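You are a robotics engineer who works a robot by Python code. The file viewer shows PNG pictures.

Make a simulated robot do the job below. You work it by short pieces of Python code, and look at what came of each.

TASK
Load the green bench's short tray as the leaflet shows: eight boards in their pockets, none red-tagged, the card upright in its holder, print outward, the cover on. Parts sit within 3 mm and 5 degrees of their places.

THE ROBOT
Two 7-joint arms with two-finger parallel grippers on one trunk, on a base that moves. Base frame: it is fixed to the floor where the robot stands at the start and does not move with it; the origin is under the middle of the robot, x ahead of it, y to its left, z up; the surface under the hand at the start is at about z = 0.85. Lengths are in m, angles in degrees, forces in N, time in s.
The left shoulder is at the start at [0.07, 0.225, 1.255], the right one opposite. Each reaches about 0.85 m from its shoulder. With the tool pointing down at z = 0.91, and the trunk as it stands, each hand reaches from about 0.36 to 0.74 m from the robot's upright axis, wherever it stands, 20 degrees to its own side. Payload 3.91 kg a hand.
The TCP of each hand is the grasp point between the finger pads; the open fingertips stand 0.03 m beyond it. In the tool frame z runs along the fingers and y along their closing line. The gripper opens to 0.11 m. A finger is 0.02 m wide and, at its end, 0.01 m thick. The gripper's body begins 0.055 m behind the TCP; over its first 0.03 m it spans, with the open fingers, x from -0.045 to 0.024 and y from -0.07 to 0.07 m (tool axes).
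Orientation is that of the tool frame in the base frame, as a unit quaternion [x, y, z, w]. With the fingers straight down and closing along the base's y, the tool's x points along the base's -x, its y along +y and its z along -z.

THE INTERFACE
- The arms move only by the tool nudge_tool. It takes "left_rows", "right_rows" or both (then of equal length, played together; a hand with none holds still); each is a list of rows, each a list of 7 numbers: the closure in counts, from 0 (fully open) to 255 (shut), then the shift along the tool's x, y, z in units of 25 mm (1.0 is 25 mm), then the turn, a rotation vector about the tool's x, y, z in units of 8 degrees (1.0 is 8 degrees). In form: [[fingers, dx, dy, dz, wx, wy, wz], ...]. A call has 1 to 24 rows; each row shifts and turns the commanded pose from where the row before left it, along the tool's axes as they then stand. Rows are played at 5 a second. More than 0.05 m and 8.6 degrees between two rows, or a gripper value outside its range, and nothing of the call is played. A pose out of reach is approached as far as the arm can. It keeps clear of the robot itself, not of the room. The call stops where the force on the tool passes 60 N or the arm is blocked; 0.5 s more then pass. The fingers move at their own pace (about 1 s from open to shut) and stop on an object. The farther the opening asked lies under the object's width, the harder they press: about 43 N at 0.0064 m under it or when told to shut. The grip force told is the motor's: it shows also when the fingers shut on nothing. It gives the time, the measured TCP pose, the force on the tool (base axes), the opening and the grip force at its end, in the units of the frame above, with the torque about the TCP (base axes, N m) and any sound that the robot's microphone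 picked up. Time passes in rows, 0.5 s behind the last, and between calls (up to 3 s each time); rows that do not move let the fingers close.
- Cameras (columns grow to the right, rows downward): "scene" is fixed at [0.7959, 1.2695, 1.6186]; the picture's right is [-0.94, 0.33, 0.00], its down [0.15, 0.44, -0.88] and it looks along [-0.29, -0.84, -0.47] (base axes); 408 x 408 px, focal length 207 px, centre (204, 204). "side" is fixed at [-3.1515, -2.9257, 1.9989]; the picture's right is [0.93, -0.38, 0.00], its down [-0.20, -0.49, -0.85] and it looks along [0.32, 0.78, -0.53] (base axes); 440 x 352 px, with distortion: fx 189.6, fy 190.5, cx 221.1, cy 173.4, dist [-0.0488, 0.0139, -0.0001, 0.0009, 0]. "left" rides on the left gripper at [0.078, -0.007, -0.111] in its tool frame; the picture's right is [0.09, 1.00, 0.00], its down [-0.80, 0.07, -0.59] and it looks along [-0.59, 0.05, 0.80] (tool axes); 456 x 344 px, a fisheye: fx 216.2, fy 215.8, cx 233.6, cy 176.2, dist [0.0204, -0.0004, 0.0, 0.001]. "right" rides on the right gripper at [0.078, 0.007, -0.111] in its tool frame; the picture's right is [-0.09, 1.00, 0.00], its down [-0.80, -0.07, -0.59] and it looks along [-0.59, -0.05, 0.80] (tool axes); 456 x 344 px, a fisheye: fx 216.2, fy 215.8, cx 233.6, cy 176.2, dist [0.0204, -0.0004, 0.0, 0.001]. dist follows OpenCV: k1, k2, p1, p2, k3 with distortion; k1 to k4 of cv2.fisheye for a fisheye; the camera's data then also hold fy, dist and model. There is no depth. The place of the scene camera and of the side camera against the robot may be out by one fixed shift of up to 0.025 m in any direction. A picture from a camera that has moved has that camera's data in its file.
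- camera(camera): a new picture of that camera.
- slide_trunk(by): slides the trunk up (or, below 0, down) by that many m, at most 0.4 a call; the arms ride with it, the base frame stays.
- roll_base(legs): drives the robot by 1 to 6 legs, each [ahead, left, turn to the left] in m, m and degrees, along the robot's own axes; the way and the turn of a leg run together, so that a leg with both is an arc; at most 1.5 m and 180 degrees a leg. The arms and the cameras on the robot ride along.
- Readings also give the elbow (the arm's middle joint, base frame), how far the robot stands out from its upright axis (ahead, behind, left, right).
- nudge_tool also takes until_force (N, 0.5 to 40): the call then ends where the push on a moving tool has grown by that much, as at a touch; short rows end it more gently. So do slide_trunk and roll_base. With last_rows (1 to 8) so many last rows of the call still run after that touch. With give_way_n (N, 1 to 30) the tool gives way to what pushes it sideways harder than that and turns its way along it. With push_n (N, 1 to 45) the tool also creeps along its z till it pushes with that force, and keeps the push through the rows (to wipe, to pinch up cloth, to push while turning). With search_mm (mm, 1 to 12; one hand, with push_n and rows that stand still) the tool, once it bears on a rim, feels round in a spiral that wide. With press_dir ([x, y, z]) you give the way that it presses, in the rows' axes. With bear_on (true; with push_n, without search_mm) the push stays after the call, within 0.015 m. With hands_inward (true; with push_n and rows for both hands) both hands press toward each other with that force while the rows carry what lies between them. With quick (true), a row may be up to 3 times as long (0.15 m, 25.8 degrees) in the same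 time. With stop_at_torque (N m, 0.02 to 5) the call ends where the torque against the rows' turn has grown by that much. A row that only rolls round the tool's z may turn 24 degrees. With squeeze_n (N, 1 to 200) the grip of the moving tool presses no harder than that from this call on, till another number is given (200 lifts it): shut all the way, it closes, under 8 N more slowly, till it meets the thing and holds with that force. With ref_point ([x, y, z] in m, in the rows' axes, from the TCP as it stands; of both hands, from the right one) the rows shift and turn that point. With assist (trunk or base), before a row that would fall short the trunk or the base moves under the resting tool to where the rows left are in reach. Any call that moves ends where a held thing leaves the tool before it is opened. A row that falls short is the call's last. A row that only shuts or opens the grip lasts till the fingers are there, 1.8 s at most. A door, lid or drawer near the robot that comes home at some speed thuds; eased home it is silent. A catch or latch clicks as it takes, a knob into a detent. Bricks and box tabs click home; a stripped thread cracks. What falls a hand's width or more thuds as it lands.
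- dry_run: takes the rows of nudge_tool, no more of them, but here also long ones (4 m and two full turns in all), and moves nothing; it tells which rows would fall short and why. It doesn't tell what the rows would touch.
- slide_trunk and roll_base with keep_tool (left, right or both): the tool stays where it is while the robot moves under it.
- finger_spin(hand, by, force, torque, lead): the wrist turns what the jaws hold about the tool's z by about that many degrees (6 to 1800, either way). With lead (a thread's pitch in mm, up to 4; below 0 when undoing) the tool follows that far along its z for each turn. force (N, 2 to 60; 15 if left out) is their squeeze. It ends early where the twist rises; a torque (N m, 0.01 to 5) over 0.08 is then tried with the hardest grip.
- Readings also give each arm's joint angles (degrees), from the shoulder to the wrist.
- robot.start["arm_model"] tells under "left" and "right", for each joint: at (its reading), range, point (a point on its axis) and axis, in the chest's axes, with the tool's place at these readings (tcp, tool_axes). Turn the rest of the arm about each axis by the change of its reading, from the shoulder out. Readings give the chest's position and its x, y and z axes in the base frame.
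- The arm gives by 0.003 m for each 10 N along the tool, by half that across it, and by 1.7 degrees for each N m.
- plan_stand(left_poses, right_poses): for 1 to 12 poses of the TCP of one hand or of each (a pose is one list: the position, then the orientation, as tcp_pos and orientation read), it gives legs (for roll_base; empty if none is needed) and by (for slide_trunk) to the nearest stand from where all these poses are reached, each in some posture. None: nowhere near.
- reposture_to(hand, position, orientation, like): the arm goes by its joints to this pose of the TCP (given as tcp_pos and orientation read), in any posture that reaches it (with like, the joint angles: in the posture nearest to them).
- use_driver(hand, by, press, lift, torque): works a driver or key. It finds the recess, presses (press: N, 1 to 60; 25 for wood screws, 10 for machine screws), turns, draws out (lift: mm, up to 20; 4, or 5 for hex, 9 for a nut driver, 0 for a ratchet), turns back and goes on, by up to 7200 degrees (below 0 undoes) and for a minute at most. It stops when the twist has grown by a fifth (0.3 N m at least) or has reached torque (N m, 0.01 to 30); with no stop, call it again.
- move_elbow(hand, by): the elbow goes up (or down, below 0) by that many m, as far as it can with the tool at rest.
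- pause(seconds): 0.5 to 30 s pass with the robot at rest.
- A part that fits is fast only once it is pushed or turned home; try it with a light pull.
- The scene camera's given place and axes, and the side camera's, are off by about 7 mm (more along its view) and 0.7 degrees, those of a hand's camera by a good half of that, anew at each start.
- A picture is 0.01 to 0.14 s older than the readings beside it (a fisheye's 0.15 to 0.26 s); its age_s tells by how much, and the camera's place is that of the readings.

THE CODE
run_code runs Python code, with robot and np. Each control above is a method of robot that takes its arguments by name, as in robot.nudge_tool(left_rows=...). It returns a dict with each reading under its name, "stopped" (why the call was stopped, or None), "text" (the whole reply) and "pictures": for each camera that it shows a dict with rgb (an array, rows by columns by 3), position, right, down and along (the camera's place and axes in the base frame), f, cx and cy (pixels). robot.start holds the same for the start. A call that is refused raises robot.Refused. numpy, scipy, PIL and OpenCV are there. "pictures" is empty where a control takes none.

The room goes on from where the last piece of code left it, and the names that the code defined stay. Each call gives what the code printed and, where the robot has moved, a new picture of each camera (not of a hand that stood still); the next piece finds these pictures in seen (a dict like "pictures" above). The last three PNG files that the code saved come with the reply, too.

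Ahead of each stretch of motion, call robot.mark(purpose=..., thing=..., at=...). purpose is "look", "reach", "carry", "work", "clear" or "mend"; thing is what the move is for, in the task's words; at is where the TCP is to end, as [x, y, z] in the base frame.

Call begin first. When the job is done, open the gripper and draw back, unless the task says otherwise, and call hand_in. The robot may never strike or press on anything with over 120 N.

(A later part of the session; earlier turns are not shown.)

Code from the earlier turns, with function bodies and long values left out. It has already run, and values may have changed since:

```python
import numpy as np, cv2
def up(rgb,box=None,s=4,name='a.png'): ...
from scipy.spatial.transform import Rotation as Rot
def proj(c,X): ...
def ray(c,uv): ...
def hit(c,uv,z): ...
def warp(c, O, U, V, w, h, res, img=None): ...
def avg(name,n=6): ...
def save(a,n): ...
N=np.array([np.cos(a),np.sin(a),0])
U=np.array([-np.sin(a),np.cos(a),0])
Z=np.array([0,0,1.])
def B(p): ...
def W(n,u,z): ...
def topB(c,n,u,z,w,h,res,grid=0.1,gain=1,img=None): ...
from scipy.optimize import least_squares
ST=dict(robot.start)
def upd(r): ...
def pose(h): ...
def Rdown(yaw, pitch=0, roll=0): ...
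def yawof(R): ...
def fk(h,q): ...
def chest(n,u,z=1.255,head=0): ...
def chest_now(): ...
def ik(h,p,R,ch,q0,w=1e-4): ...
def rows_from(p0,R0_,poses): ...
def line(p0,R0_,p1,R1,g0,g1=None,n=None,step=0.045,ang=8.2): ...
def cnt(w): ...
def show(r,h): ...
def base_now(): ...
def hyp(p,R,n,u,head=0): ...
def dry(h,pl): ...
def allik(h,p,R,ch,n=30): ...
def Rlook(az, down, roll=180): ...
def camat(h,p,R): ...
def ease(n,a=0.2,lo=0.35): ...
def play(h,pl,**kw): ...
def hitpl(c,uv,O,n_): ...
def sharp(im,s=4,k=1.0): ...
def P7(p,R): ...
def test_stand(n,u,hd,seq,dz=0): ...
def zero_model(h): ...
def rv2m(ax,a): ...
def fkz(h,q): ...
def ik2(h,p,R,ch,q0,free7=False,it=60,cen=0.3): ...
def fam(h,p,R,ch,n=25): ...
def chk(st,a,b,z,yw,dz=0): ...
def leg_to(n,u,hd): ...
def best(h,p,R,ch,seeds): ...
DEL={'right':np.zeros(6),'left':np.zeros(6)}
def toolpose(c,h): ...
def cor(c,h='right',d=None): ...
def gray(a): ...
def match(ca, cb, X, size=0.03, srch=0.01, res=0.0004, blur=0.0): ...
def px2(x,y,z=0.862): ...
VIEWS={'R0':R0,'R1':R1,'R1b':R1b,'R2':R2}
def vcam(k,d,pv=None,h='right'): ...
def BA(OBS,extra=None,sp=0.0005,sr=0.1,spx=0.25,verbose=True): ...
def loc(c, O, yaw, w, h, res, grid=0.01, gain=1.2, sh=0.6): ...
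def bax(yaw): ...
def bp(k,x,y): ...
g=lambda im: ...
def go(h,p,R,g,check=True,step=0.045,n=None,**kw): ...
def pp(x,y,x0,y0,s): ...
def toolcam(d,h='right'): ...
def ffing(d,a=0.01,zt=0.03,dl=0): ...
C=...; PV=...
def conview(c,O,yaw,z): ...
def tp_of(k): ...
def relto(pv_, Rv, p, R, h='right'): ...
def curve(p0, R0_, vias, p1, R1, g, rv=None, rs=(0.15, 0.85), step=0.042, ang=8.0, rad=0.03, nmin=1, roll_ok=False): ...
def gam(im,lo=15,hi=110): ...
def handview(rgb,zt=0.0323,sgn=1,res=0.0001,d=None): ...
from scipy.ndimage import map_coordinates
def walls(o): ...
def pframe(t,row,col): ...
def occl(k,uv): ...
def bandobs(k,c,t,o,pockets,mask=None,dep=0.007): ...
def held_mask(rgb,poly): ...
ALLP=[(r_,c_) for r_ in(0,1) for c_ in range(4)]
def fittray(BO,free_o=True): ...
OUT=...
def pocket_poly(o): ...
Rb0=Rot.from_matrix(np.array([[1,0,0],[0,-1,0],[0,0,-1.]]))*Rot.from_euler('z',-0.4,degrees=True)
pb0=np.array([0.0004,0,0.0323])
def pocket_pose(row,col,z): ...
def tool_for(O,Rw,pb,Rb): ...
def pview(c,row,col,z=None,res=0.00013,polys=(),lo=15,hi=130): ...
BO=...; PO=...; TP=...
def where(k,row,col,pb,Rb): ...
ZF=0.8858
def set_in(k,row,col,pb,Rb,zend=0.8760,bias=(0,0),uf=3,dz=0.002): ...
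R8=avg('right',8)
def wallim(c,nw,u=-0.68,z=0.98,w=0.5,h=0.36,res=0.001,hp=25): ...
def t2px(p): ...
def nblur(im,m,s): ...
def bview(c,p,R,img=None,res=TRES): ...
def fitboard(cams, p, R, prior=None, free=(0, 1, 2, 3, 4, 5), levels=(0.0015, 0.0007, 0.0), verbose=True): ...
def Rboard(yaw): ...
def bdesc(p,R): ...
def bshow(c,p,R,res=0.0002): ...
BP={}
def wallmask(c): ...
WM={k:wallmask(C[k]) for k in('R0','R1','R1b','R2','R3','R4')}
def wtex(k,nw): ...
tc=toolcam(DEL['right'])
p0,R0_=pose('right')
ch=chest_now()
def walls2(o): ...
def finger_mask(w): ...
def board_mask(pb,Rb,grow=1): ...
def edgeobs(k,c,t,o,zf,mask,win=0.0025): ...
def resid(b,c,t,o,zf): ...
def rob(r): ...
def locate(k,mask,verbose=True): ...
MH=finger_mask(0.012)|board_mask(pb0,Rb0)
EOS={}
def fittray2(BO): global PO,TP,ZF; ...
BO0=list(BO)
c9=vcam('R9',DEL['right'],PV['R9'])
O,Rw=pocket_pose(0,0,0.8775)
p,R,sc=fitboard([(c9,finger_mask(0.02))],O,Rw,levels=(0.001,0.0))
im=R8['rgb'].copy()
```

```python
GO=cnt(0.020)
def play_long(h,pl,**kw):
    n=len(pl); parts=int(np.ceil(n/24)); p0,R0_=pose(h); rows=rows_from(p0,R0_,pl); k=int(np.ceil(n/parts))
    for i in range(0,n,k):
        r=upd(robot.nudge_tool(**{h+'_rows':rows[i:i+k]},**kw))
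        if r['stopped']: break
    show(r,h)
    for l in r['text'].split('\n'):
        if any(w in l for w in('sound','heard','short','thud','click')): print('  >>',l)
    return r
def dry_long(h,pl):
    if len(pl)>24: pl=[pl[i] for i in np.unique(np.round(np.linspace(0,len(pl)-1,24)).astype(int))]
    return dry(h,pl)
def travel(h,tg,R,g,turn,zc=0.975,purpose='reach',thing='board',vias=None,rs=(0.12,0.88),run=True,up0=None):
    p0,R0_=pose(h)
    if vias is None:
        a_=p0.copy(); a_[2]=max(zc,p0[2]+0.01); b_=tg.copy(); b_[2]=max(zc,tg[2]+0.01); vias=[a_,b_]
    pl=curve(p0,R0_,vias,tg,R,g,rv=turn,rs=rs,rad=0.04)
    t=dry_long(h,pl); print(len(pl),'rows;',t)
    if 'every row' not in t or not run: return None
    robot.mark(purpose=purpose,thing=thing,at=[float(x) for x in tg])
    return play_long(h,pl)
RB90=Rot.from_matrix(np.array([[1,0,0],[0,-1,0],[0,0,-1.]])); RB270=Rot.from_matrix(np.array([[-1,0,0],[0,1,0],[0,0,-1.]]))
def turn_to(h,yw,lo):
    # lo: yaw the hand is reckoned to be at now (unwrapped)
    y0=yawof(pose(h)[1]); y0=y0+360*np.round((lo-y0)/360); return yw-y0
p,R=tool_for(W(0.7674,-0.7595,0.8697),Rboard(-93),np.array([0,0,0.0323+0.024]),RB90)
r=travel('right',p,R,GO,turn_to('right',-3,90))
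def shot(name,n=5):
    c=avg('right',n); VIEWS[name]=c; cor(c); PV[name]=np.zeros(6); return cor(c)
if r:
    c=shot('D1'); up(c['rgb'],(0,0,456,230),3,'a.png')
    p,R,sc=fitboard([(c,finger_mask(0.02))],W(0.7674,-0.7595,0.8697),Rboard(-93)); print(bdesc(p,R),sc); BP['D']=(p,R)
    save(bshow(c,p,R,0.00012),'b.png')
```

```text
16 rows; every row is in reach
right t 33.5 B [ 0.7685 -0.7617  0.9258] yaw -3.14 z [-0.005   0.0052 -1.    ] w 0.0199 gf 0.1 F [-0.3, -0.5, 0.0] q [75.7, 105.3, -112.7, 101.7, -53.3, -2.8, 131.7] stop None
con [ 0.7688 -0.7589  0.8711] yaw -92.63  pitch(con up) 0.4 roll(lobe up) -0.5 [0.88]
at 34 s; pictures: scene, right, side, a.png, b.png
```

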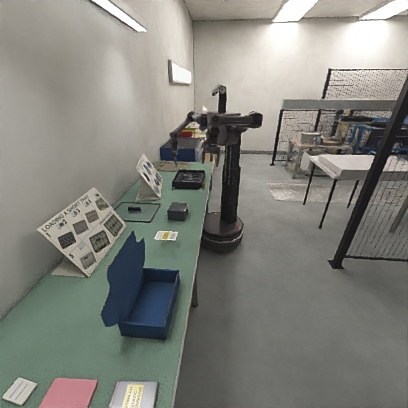

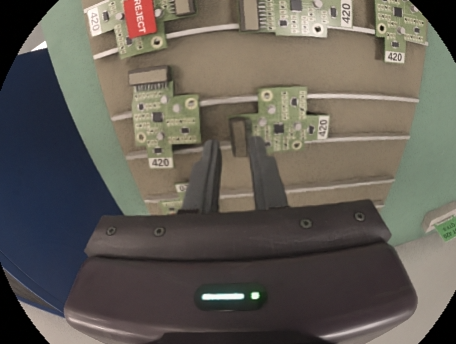

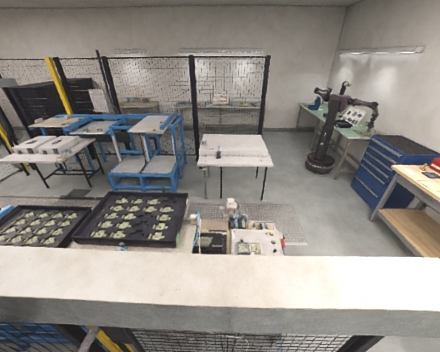

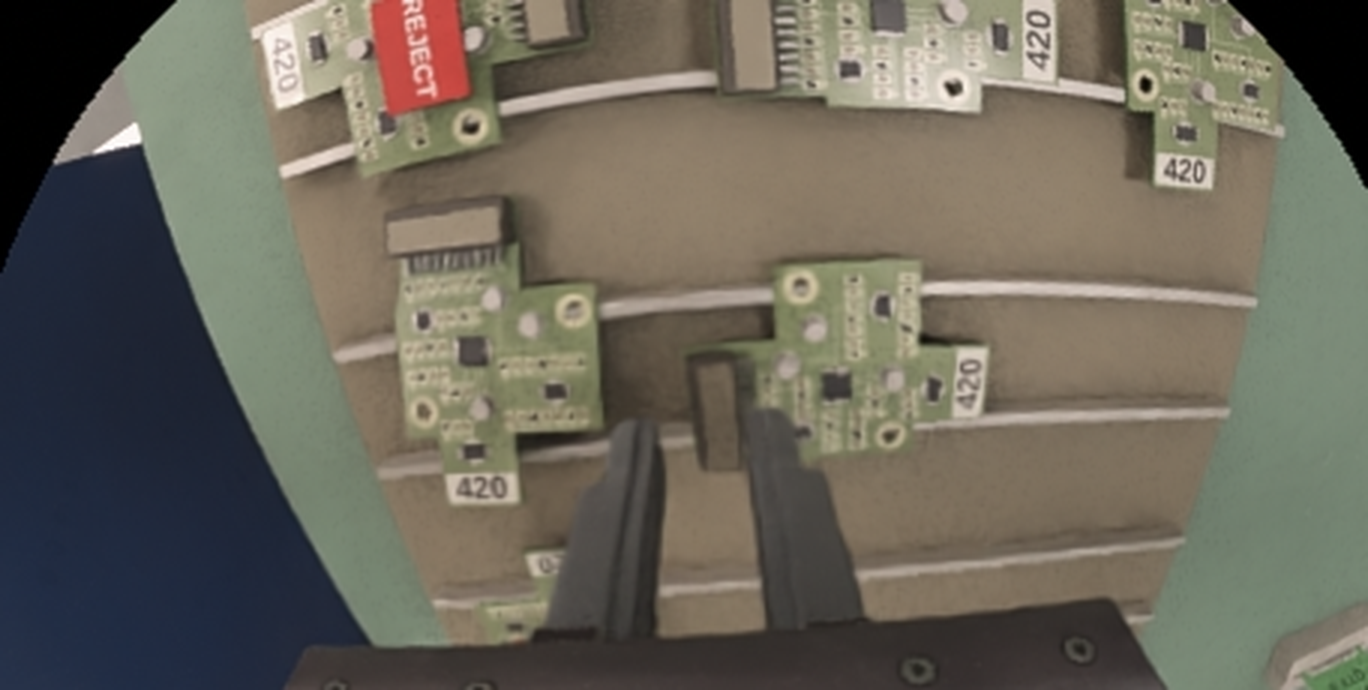

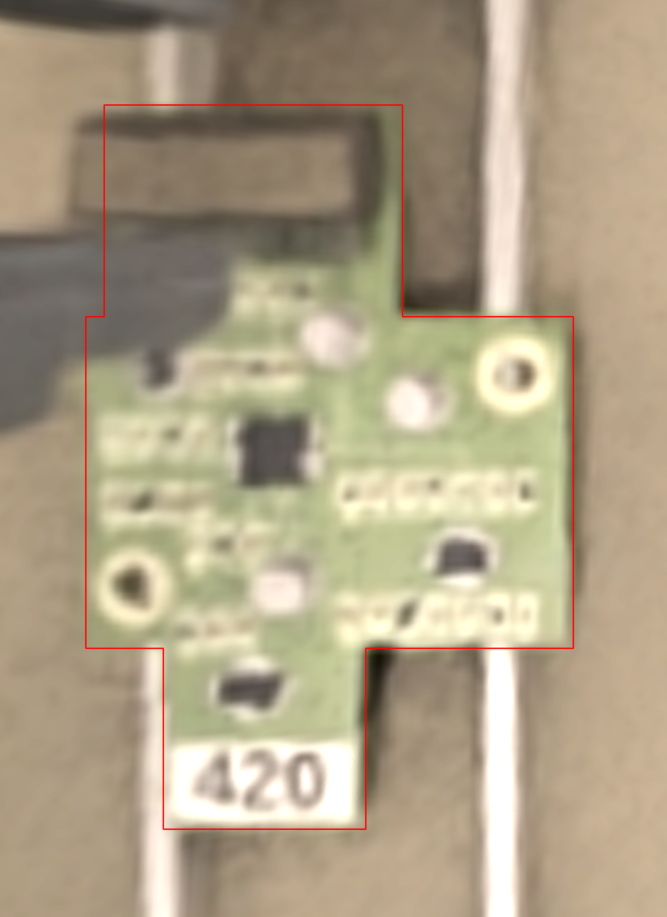

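```python
def level(p,R,z=None):
    M=R.as_matrix(); yw=np.degrees(np.arctan2(M[:,1]@U,M[:,1]@N)); Rl=Rboard(yw); piv=np.array([0.005,-0.045,0])
    return p+R.apply(piv)-Rl.apply(piv),Rl
def grasp(pw,Rw,Rb,pb=(0,0,0.0326),gopen=None,name='h',sq=20):
    gopen=GO if gopen is None else gopen
    pb=np.array(pb,float); p,R=tool_for(pw,Rw,pb,Rb); p0,R0_=pose('right'); zt=R.as_matrix()[:,2]
    pm=p-zt*0.011; pl=line(p0,R0_,pm,R,gopen,n=2)+line(pm,R,p,R,gopen,n=2)
    robot.mark(purpose='reach',thing='board',at=[float(x) for x in p])
    r=play('right',pl,until_force=4)
    if r['stopped']: return None
    r=upd(robot.nudge_tool(right_rows=[[255,0,0,0,0,0,0]],squeeze_n=sq)); show(r,'right')
    c=shot(name,4); return inhand(c,pb,Rb,r['right_width'])
def inhand(c,pb,Rb,w=0.012):
    tc=toolcam(DEL['right']); tc['rgb']=c['rgb']
    p,R,sc=fitboard([(tc,finger_mask(w))],pb,Rb,levels=(0.001,0.0))
    print('in hand mm',np.round(p*1000,1),'deg',np.round(np.degrees((Rb.inv()*R).as_rotvec()),2),sc); save(bshow(tc,p,R,0.00015),'b.png'); return p,R
HB=grasp(*level(*BP['D']),RB90,name='D2')
```

```text
right t 35.3 B [ 0.768  -0.7578  0.9037] yaw -2.67 z [ 3.9e-03  8.0e-04 -1.0e+00] w 0.02 gf 0.0 F [0.3, 0.7, 1.1] q [74.1, 101.9, -115.7, 99.9, -48.6, -3.5, 132.7] stop stopped in row 4 (right hand): the force on the tool changed by as much as was asked; the commanded pose now lies on the row's line, as far along as the tool got
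at 35 s; pictures: scene, right, side
```

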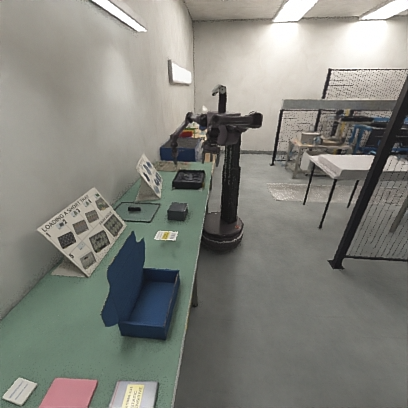

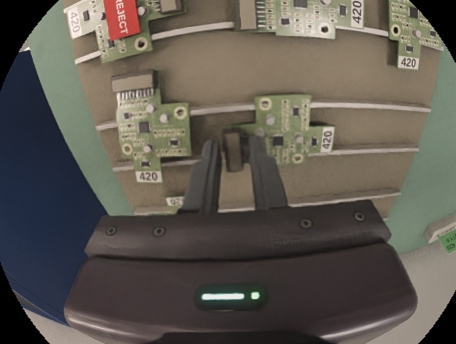

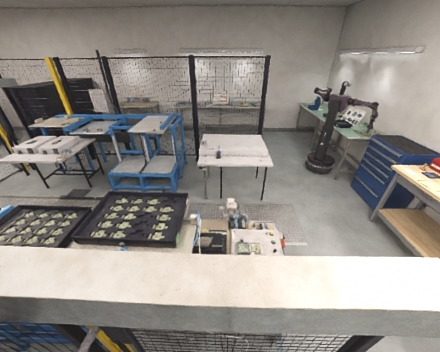

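```python
c=shot('D2',4); hb=inhand(c,np.array([0,0,0.0326]),RB90,0.02)
up(c['rgb'],(170,70,340,200),8,'a.png')
```

```text
in hand mm [-0.  -1.5 31.6] deg [ 0.45 -0.2   0.11] [0.87]
at 35 s; pictures: b.png, a.png
```

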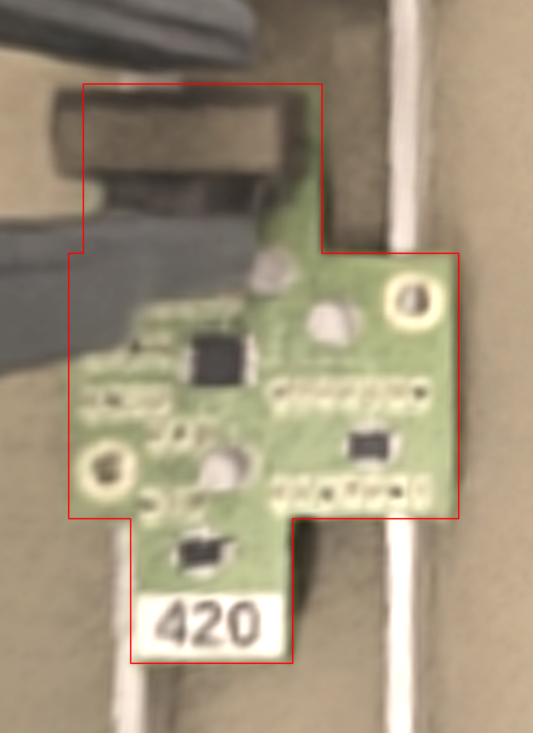

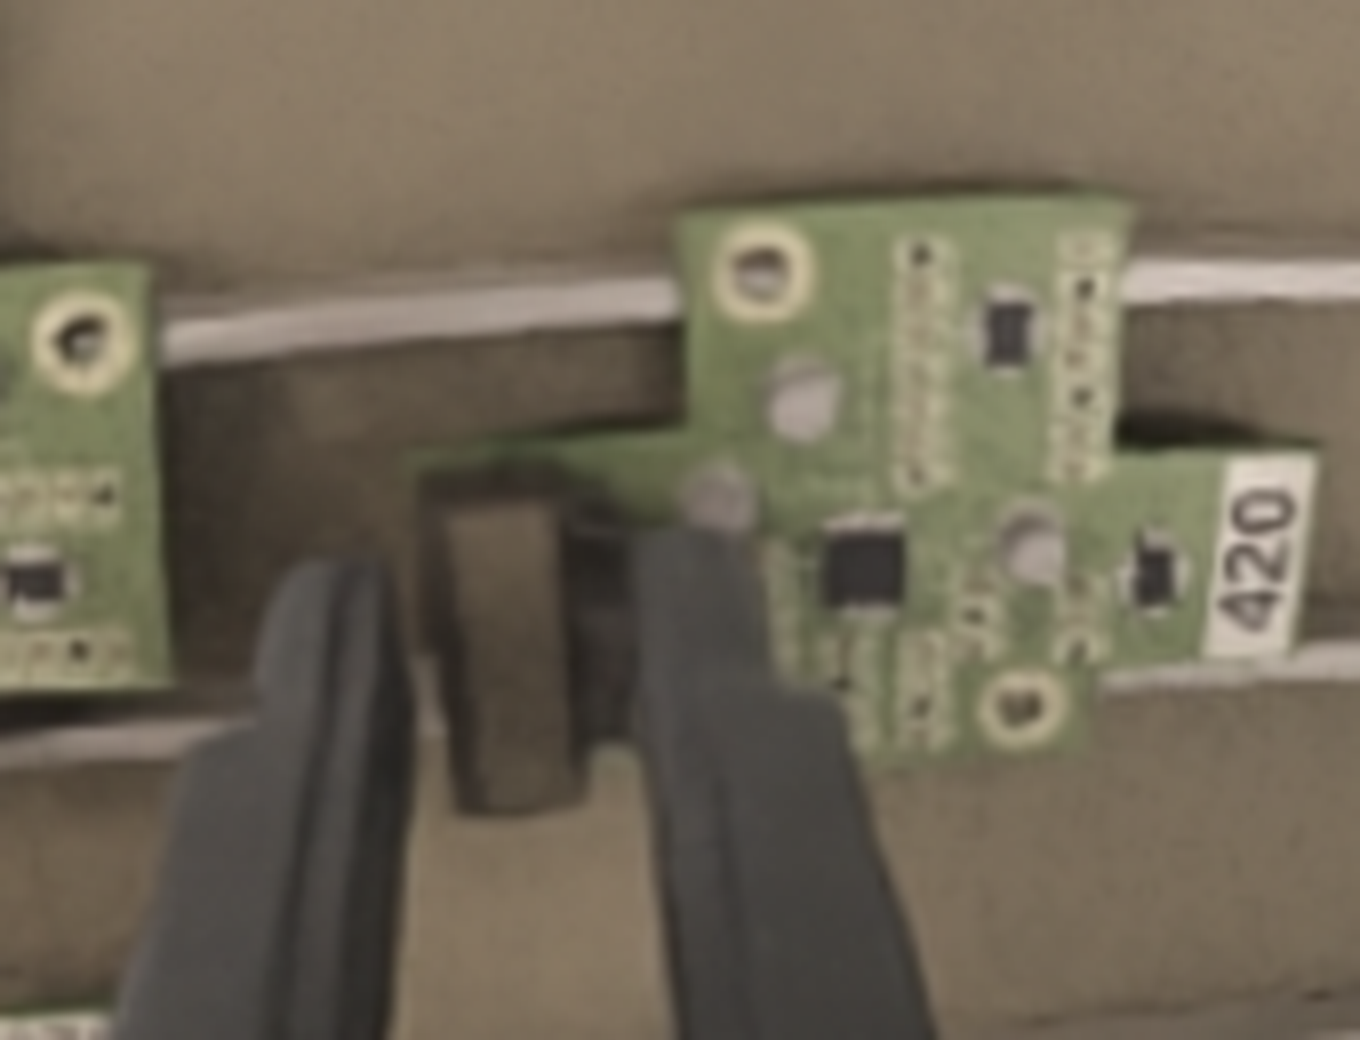

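```python
r=upd(robot.nudge_tool(right_rows=[[GO,0,-0.0012/0.025,-0.002/0.025,0,0,0],[255,0,0,0,0,0,0]],squeeze_n=20)); show(r,'right')
c=shot('D3',4); HB=inhand(c,np.array([0,0,0.0336]),RB90,r['right_width'])
def tidy(hb,Rb):
    # keep the measured yaw and place, take the small tilt as noise
    p,R=hb; rv=(Rb.inv()*R).as_rotvec(); Rn=Rb*Rot.from_rotvec([0,0,rv[2]]); piv=np.array([0.005,-0.045,0])
    return p+R.apply(piv)-Rn.apply(piv),Rn
def carry(row,col,hb,yw,lo,name,hover=0.008,**kw):
    O,Rw=pocket_pose(row,col,ZF+hover); p,R=tool_for(O,Rw,*hb)
    y1=yawof(R); y1+=360*np.round((yw-y1)/360)
    r=travel('right',p,R,255,turn_to('right',y1,lo),purpose='carry',**kw)
    if r is None or r['stopped']: return None
    c=shot(name,6); return r
if 0.010<r['right_width']<0.014:
    HB=tidy(HB,RB90); r=carry(0,1,HB,90,0,'D4')
    if r:
        HB=tidy(inhand(cor(VIEWS['D4']),*HB),RB90)
        EOS['D4']=locate('D4',finger_mask(0.012)|board_mask(*HB)); where('D4',0,1,*HB)
        save(pview(vcam('D4',DEL['right'],PV['D4']),0,1,polys=[(pocket_poly(PO),(255,0,0))]),'a.png')
```

```text
right t 36.9 B [ 0.7684 -0.7595  0.9046] yaw -2.67 z [ 0.0051 -0.0051 -1.    ] w 0.0121 gf 16.8 F [-0.8, 0.3, 0.4] q [74.0, 102.3, -115.4, 100.3, -48.7, -3.8, 132.7] stop None
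in hand mm [-0.9  0.  33. ] deg [ 0.35  0.63 -0.6 ] [0.87]
17 rows; every row is in reach
right t 40.8 B [ 0.6205 -0.3208  0.9278] yaw 91.24 z [ 0.0026  0.0078 -1.    ] w 0.0121 gf 16.4 F [1.2, 0.2, -1.3] q [79.5, 32.5, -106.8, 96.5, -68.1, -11.8, 105.8] stop None
in hand mm [-0.6 -0.2 32.3] deg [ 0.45  0.01 -0.02] [0.93]
D4 edges 13 nx 5 shift [-1.1 -1.3  0.4] [0.05 0.05 0.22] sd [0.2 0.3 0.7] rms 0.34
board in pocket frame mm [-2.56 -2.93  8.18] deg [0.1  0.43 0.3 ]
at 41 s; pictures: scene, right, side, b.png, a.png
```

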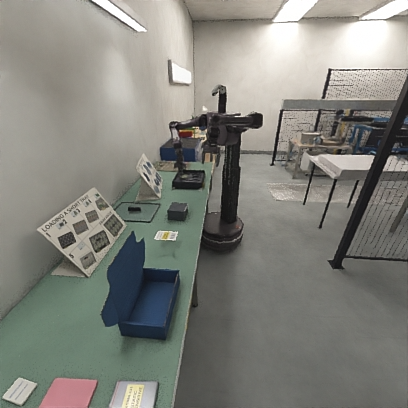

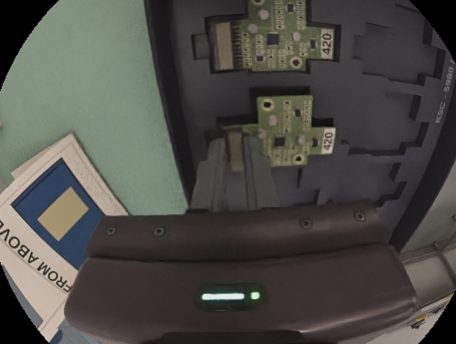

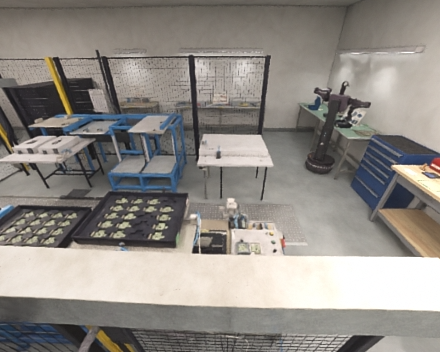

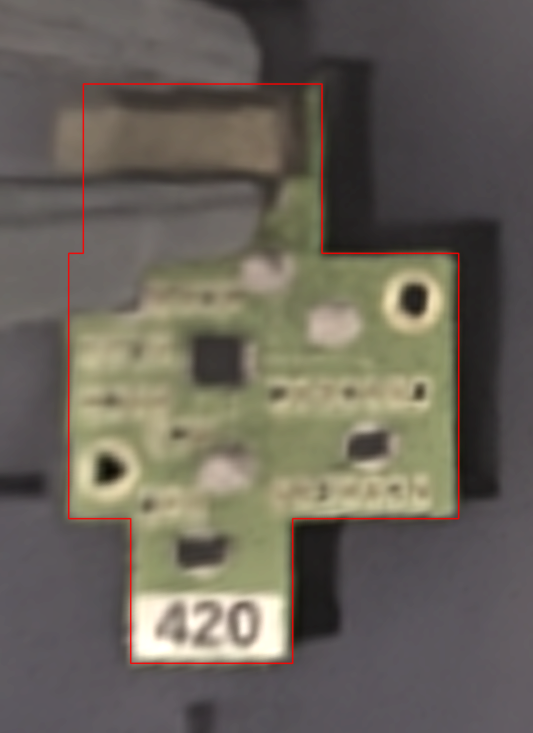

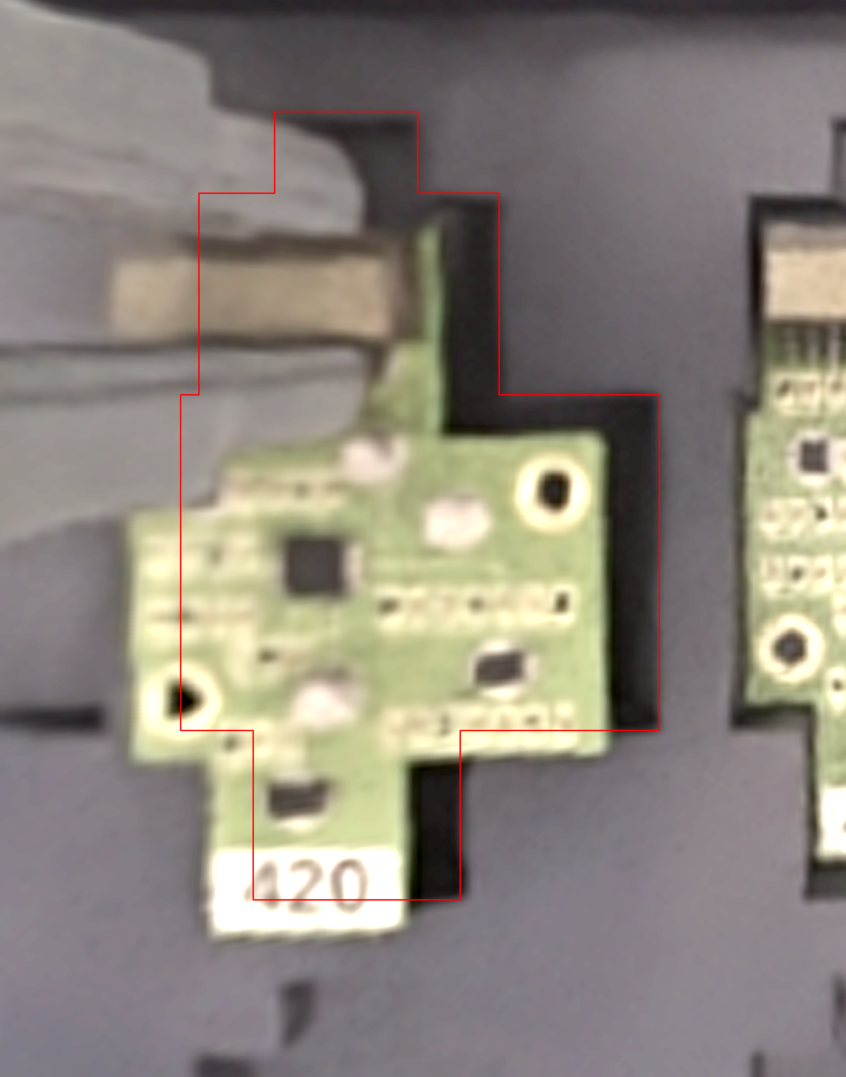

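```python
def set_in(k,row,col,hb,zend=None,uf=3):
    pb,Rb=hb; pv_,Rv=tp_of(k); znow=(pv_+Rv.apply(pb))[2]; zend=ZF-0.0055 if zend is None else zend
    z1=ZF+0.0045; O,Rw=pocket_pose(row,col,z1)
    p1,R=relto(pv_,Rv,*tool_for(O,Rw,pb,Rb)); O[2]=zend
    p2,_=relto(pv_,Rv,*tool_for(O,Rw,pb,Rb)); n=int(np.ceil((z1-zend)/0.0018)); p0,R0_=pose('right')
    pa=p1.copy(); pa[2]=(p0[2]+p1[2])/2; pa[:2]=p0[:2]+0.75*(p1[:2]-p0[:2])
    pl=[(pa,R,255),(p1,R,255)]+[(p1+(p2-p1)*(i+1)/n,R,255) for i in range(n)]
    robot.mark(purpose='carry',thing='board',at=[float(x) for x in p2])
    return play('right',pl,until_force=uf)
def check_in(name,row,col,hb,Rb,w=0.012):
    c=shot(name,5); h2=inhand(c,*hb,w); EOS[name]=locate(name,finger_mask(w)|board_mask(*h2)); e,a_=where(name,row,col,*h2)
    save(pview(vcam(name,DEL['right'],PV[name]),row,col,polys=[(pocket_poly(PO),(255,0,0))]),'a.png')
    return e,a_
def release(name,row,col,w=0.020):
    robot.mark(purpose='clear',thing='board',at=[float(x) for x in pose('right')[0]])
    r=upd(robot.nudge_tool(right_rows=[[cnt(w),0,0,0,0,0,0]])); show(r,'right')
    shot(name,5); EOS[name]=locate(name,finger_mask(w)); return seat(name,row,col,w)
def seat(name,row,col,w=0.02,sv=True):
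    c=vcam(name,DEL['right'],PV[name]); O,Rw=pocket_pose(row,col,0.8785)
    p,R,sc=fitboard([(c,finger_mask(w))],O,Rw,levels=(0.001,0.0))
    print('seat',row,col,'mm',np.round(Rw.inv().apply(p-O)*1000,1),'deg',np.round(np.degrees((Rw.inv()*R).as_rotvec()),1),sc)
    if sv: save(pview(c,row,col),'c.png')
    return p,R
def finish(pre,row,col,hb,Rb,w=0.012,wo=0.020):
    e,a_=check_in(pre+'5',row,col,hb,Rb,w)
    if max(abs(e[0]),abs(e[1]))<0.0019 and e[2]<-0.0003 and np.abs(a_).max()<2.0: return release(pre+'6',row,col,wo)
    print('NOT RELEASED')
r=set_in('D4',0,1,HB); finish('D',0,1,HB,RB90)
```

```text
right t 43.0 B [ 0.6226 -0.3229  0.919 ] yaw 90.73 z [-0.0015 -0.0061 -1.    ] w 0.0121 gf 16.1 F [0.4, -0.4, -0.1] q [78.3, 32.6, -107.1, 95.3, -67.5, -11.9, 105.0] stop stopped in row 8 (right hand): the force on the tool changed by as much as was asked; the commanded pose now lies on the row's line, as far along as the tool got
in hand mm [-1.1 -0.  33.4] deg [ 0.03 -0.32  0.13] [0.9]
D5 edges 15 nx 8 shift [ 0.8 -0.7 -1.1] [ 0.04 -0.08  0.05] sd [0.2 0.2 0.5] rms 0.32
board in pocket frame mm [ 1.61 -0.3  -2.81] deg [-0.13 -0.58 -0.26]
right t 44.7 B [ 0.6217 -0.324   0.9169] yaw 90.89 z [-0.0015 -0.0061 -1.    ] w 0.0202 gf 0.0 F [-0.6, 1.5, 1.3] q [78.2, 32.8, -107.1, 95.4, -67.4, -12.0, 104.9] stop None
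D6 edges 19 nx 10 shift [ 1.3 -0.5 -0.3] [ 0.09 -0.08 -0.09] sd [0.2 0.2 0.4] rms 0.52
seat 0 1 mm [ 1.3 -1.2  0.3] deg [-0.3 -0.6 -0.1] [0.84]
at 45 s; pictures: scene, right, side, b.png, a.png, c.png
```

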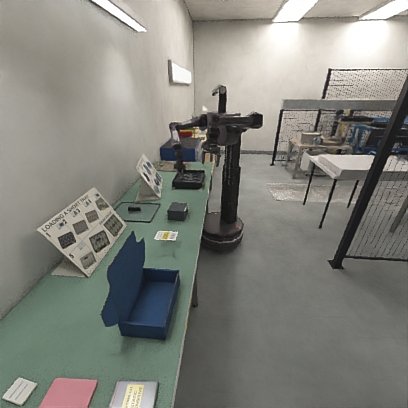

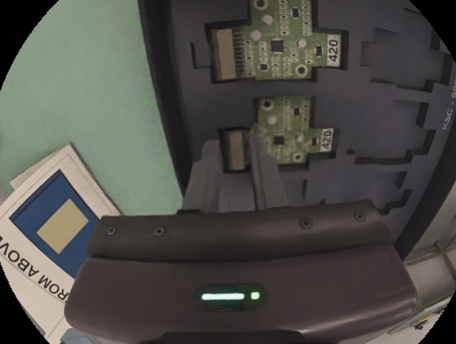

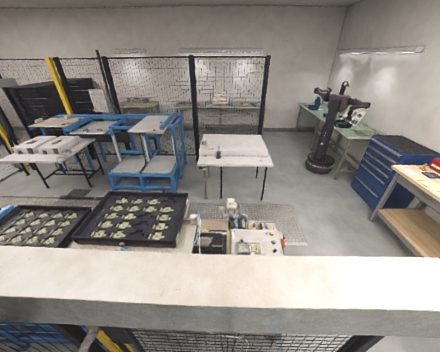

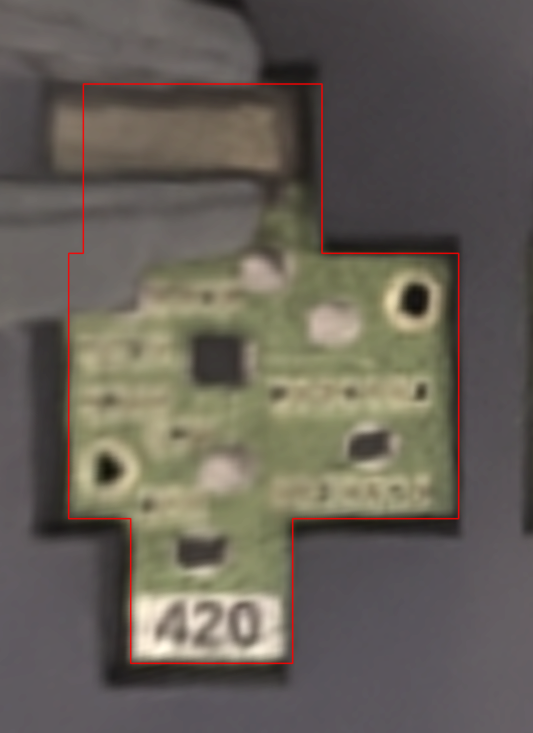

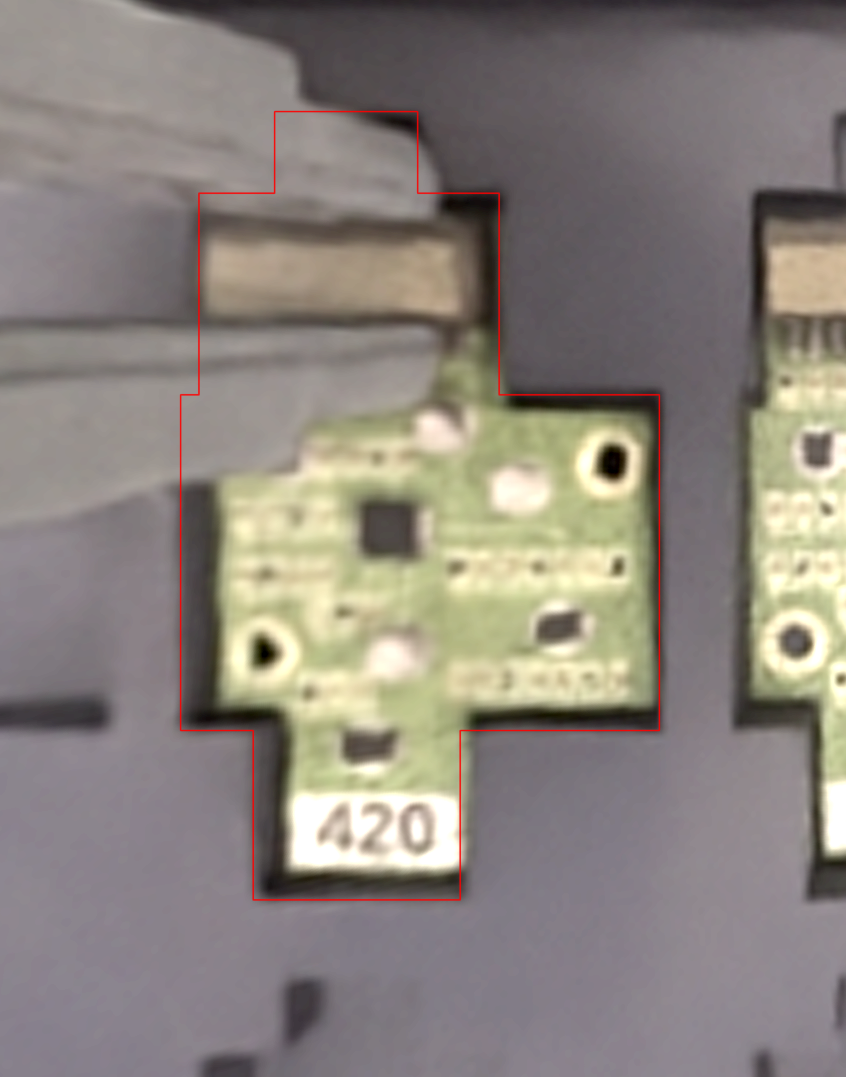

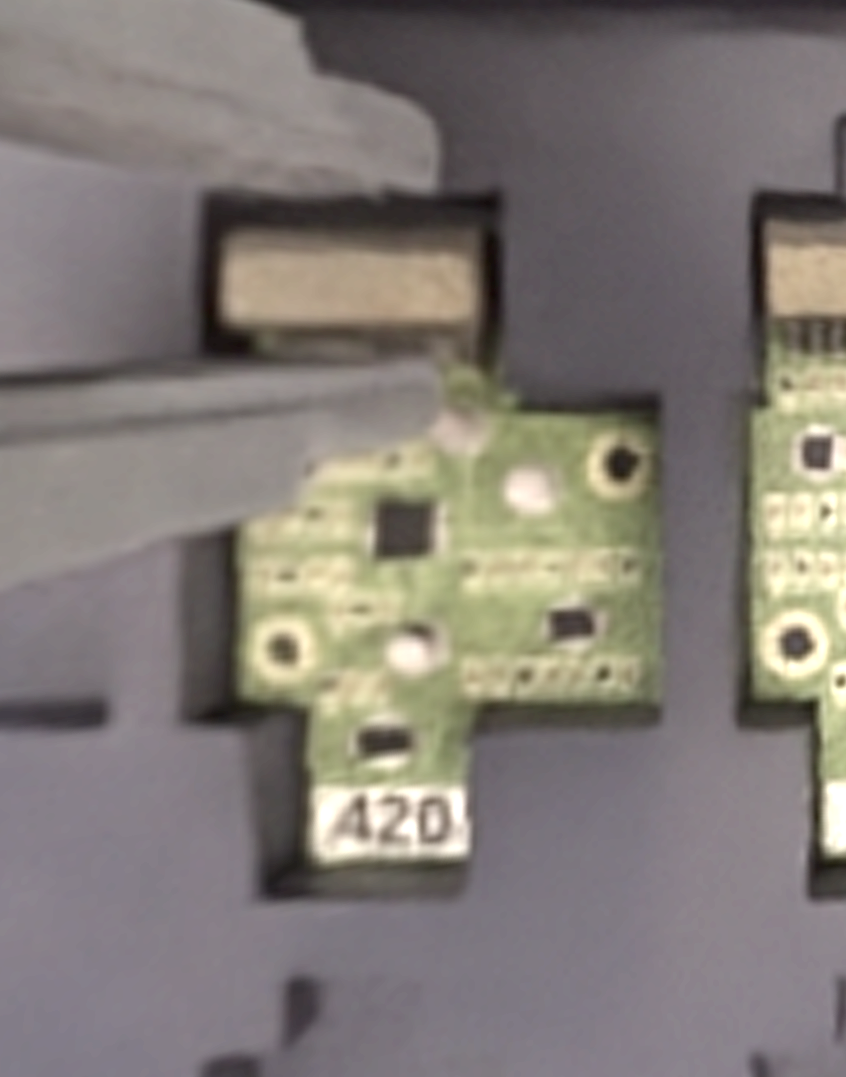

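```python
def hover(k,Rb,yw,lo,flat=True,extra=(),**kw):
    pw,Rw=level(*BP[k]) if flat else BP[k]
    if flat: pw=pw.copy(); pw[2]=0.8703
    p,R=tool_for(pw,Rw,np.array([0,0,0.0335+0.022]),Rb); y1=yawof(R); y1+=360*np.round((yw-y1)/360)
    r=travel('right',p,R,GO,turn_to('right',y1,lo),**kw)
    if r is None or r['stopped']: return None
    c=shot(k+'1'); up(c['rgb'],(0,0,456,230),3,'a.png')
    p,R,sc=fitboard([(c,finger_mask(0.02))],pw,Rw); print(bdesc(p,R),sc); BP[k]=(p,R)
    save(bshow(c,p,R,0.00015),'b.png'); return r
def keep_tilt(R,R0_,tol=1.0):
    # keep the hand's present tilt if the wanted one is within tol
    rv=(R0_.inv()*R).as_rotvec()
    if np.degrees(np.hypot(rv[0],rv[1]))<tol: return R0_*Rot.from_rotvec([0,0,rv[2]])
    return R
def grasp(pw,Rw,Rb,pb=(0,0,0.0338),gopen=None,name='h',sq=20):
    gopen=GO if gopen is None else gopen
    pb=np.array(pb,float); p,R=tool_for(pw,Rw,pb,Rb); p0,R0_=pose('right'); R=keep_tilt(R,R0_); p=pw-R.apply(pb); zt=R.as_matrix()[:,2]
    pm=p-zt*0.011; pl=line(p0,R0_,pm,R,gopen,n=2)+line(pm,R,p,R,gopen,n=2)
    robot.mark(purpose='reach',thing='board',at=[float(x) for x in p])
    r=play('right',pl,until_force=4)
    if r['stopped']: return None
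    r=upd(robot.nudge_tool(right_rows=[[255,0,0,0,0,0,0]],squeeze_n=sq)); show(r,'right')
    c=shot(name,4); return inhand(c,pb,Rb,r['right_width'])
r=hover('B',RB90,-3,90)
```

```text
17 rows; every row is in reach
right t 49.1 B [ 0.6724 -0.7375  0.9246] yaw -3.48 z [-0.0027  0.0036 -1.    ] w 0.0202 gf 0.0 F [-0.4, -0.4, 0.0] q [76.8, 114.0, -119.7, 120.2, -49.9, -14.6, 137.0] stop None
con [ 0.6678 -0.7381  0.8706] yaw -94.11  pitch(con up) 0.0 roll(lobe up) -0.8 [0.86]
at 49 s; pictures: scene, right, side, a.png, b.png
```

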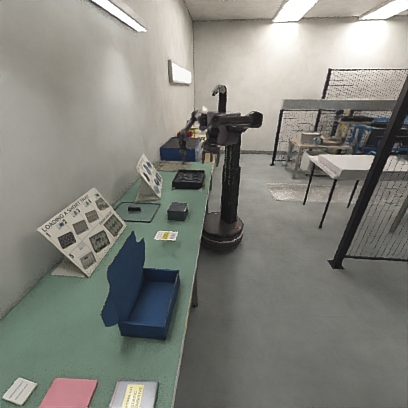

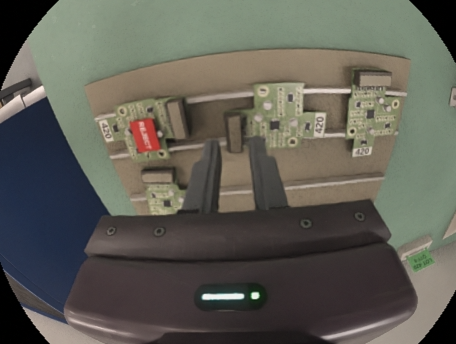

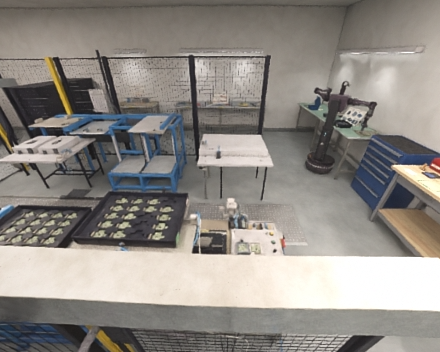

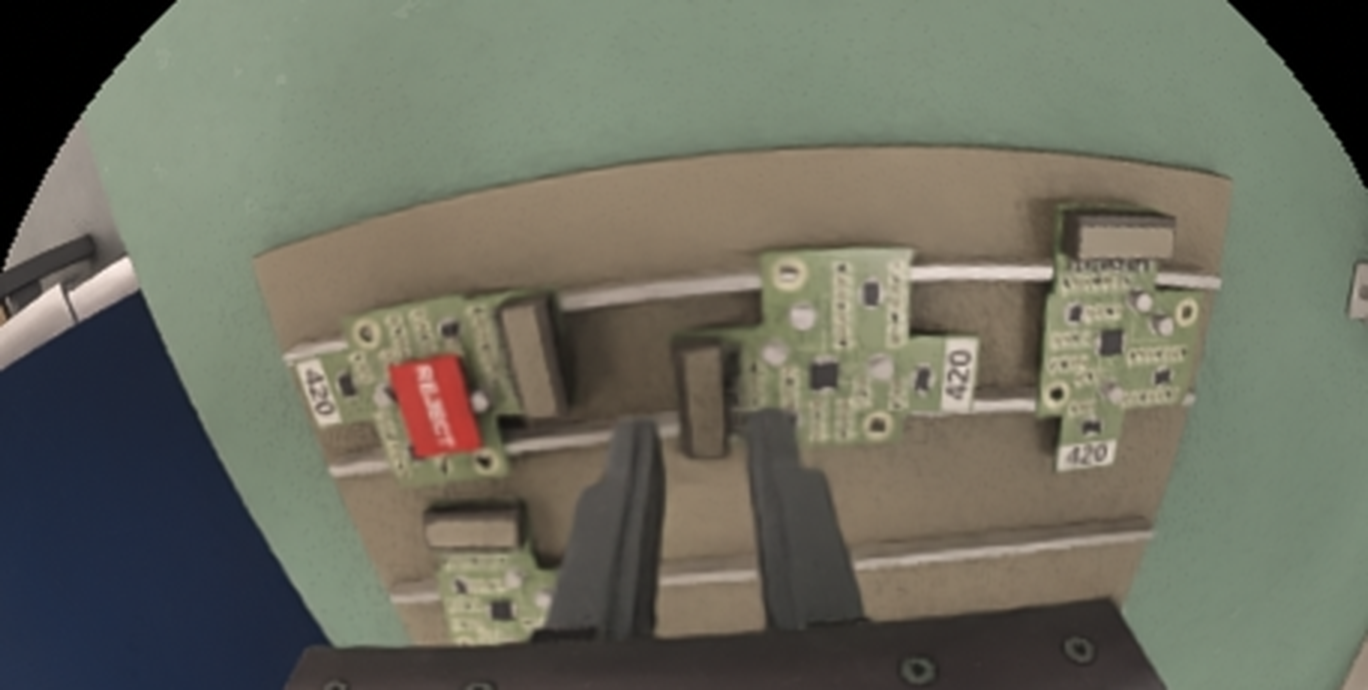

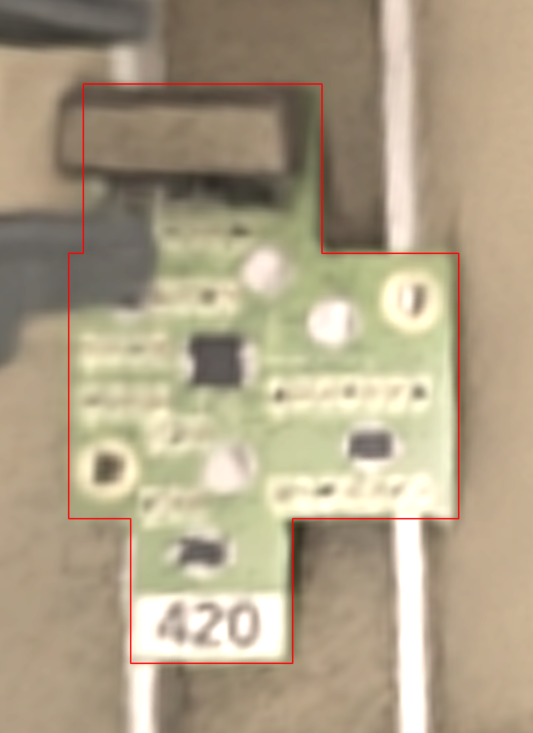

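```python
def over(name,row,col,hb,Rb,w=0.012,td=True):
    h2=inhand(cor(VIEWS[name]),*hb,w)
    if td: h2=tidy(h2,Rb)
    EOS[name]=locate(name,finger_mask(w)|board_mask(*h2)); where(name,row,col,*h2)
    save(pview(vcam(name,DEL['right'],PV[name]),row,col,polys=[(pocket_poly(PO),(255,0,0))]),'a.png'); return h2
HB=grasp(*level(*BP['B']),RB90,name='B3')
if HB and 0.010<ST['right_width']<0.014 and HB[0][2]<0.0362:
    HB=tidy(HB,RB90); r=carry(0,2,HB,90,0,'B4',hover=0.009)
    if r: HB=over('B4',0,2,HB,RB90)
```

```text
right t 50.9 B [ 0.6662 -0.7407  0.9052] yaw -4.09 z [-4.e-04  2.e-03 -1.e+00] w 0.0202 gf 0.1 F [0.7, 0.1, 0.5] q [75.9, 111.5, -123.8, 118.3, -44.7, -15.3, 136.9] stop None
right t 52.4 B [ 0.6659 -0.7409  0.9051] yaw -3.98 z [-0.0059 -0.0011 -1.    ] w 0.0122 gf 16.5 F [0.3, 0.0, 2.2] q [75.8, 111.4, -123.7, 118.2, -44.8, -15.2, 136.9] stop None
in hand mm [-2.6 -0.1 33.3] deg [ 0.63  0.66 -1.08] [0.87]
18 rows; every row is in reach
right t 57.9 B [ 0.6233 -0.2555  0.9322] yaw 91.40 z [ 0.0038  0.0023 -1.    ] w 0.0121 gf 16.7 F [0.0, -0.2, 0.0] q [80.2, 21.4, -105.9, 82.1, -69.2, -6.8, 103.5] stop None
in hand mm [-2.4 -0.3 32.6] deg [0.77 0.16 0.19] [0.92]
B4 edges 15 nx 7 shift [ 0.2 -0.6 -0.1] [ 0.15 -0.08 -0.05] sd [0.2 0.3 0.7] rms 0.52
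board in pocket frame mm [ 3.79  2.5  10.59] deg [ 0.18  0.24 -0.11]
at 58 s; pictures: scene, right, side, b.png, a.png
```

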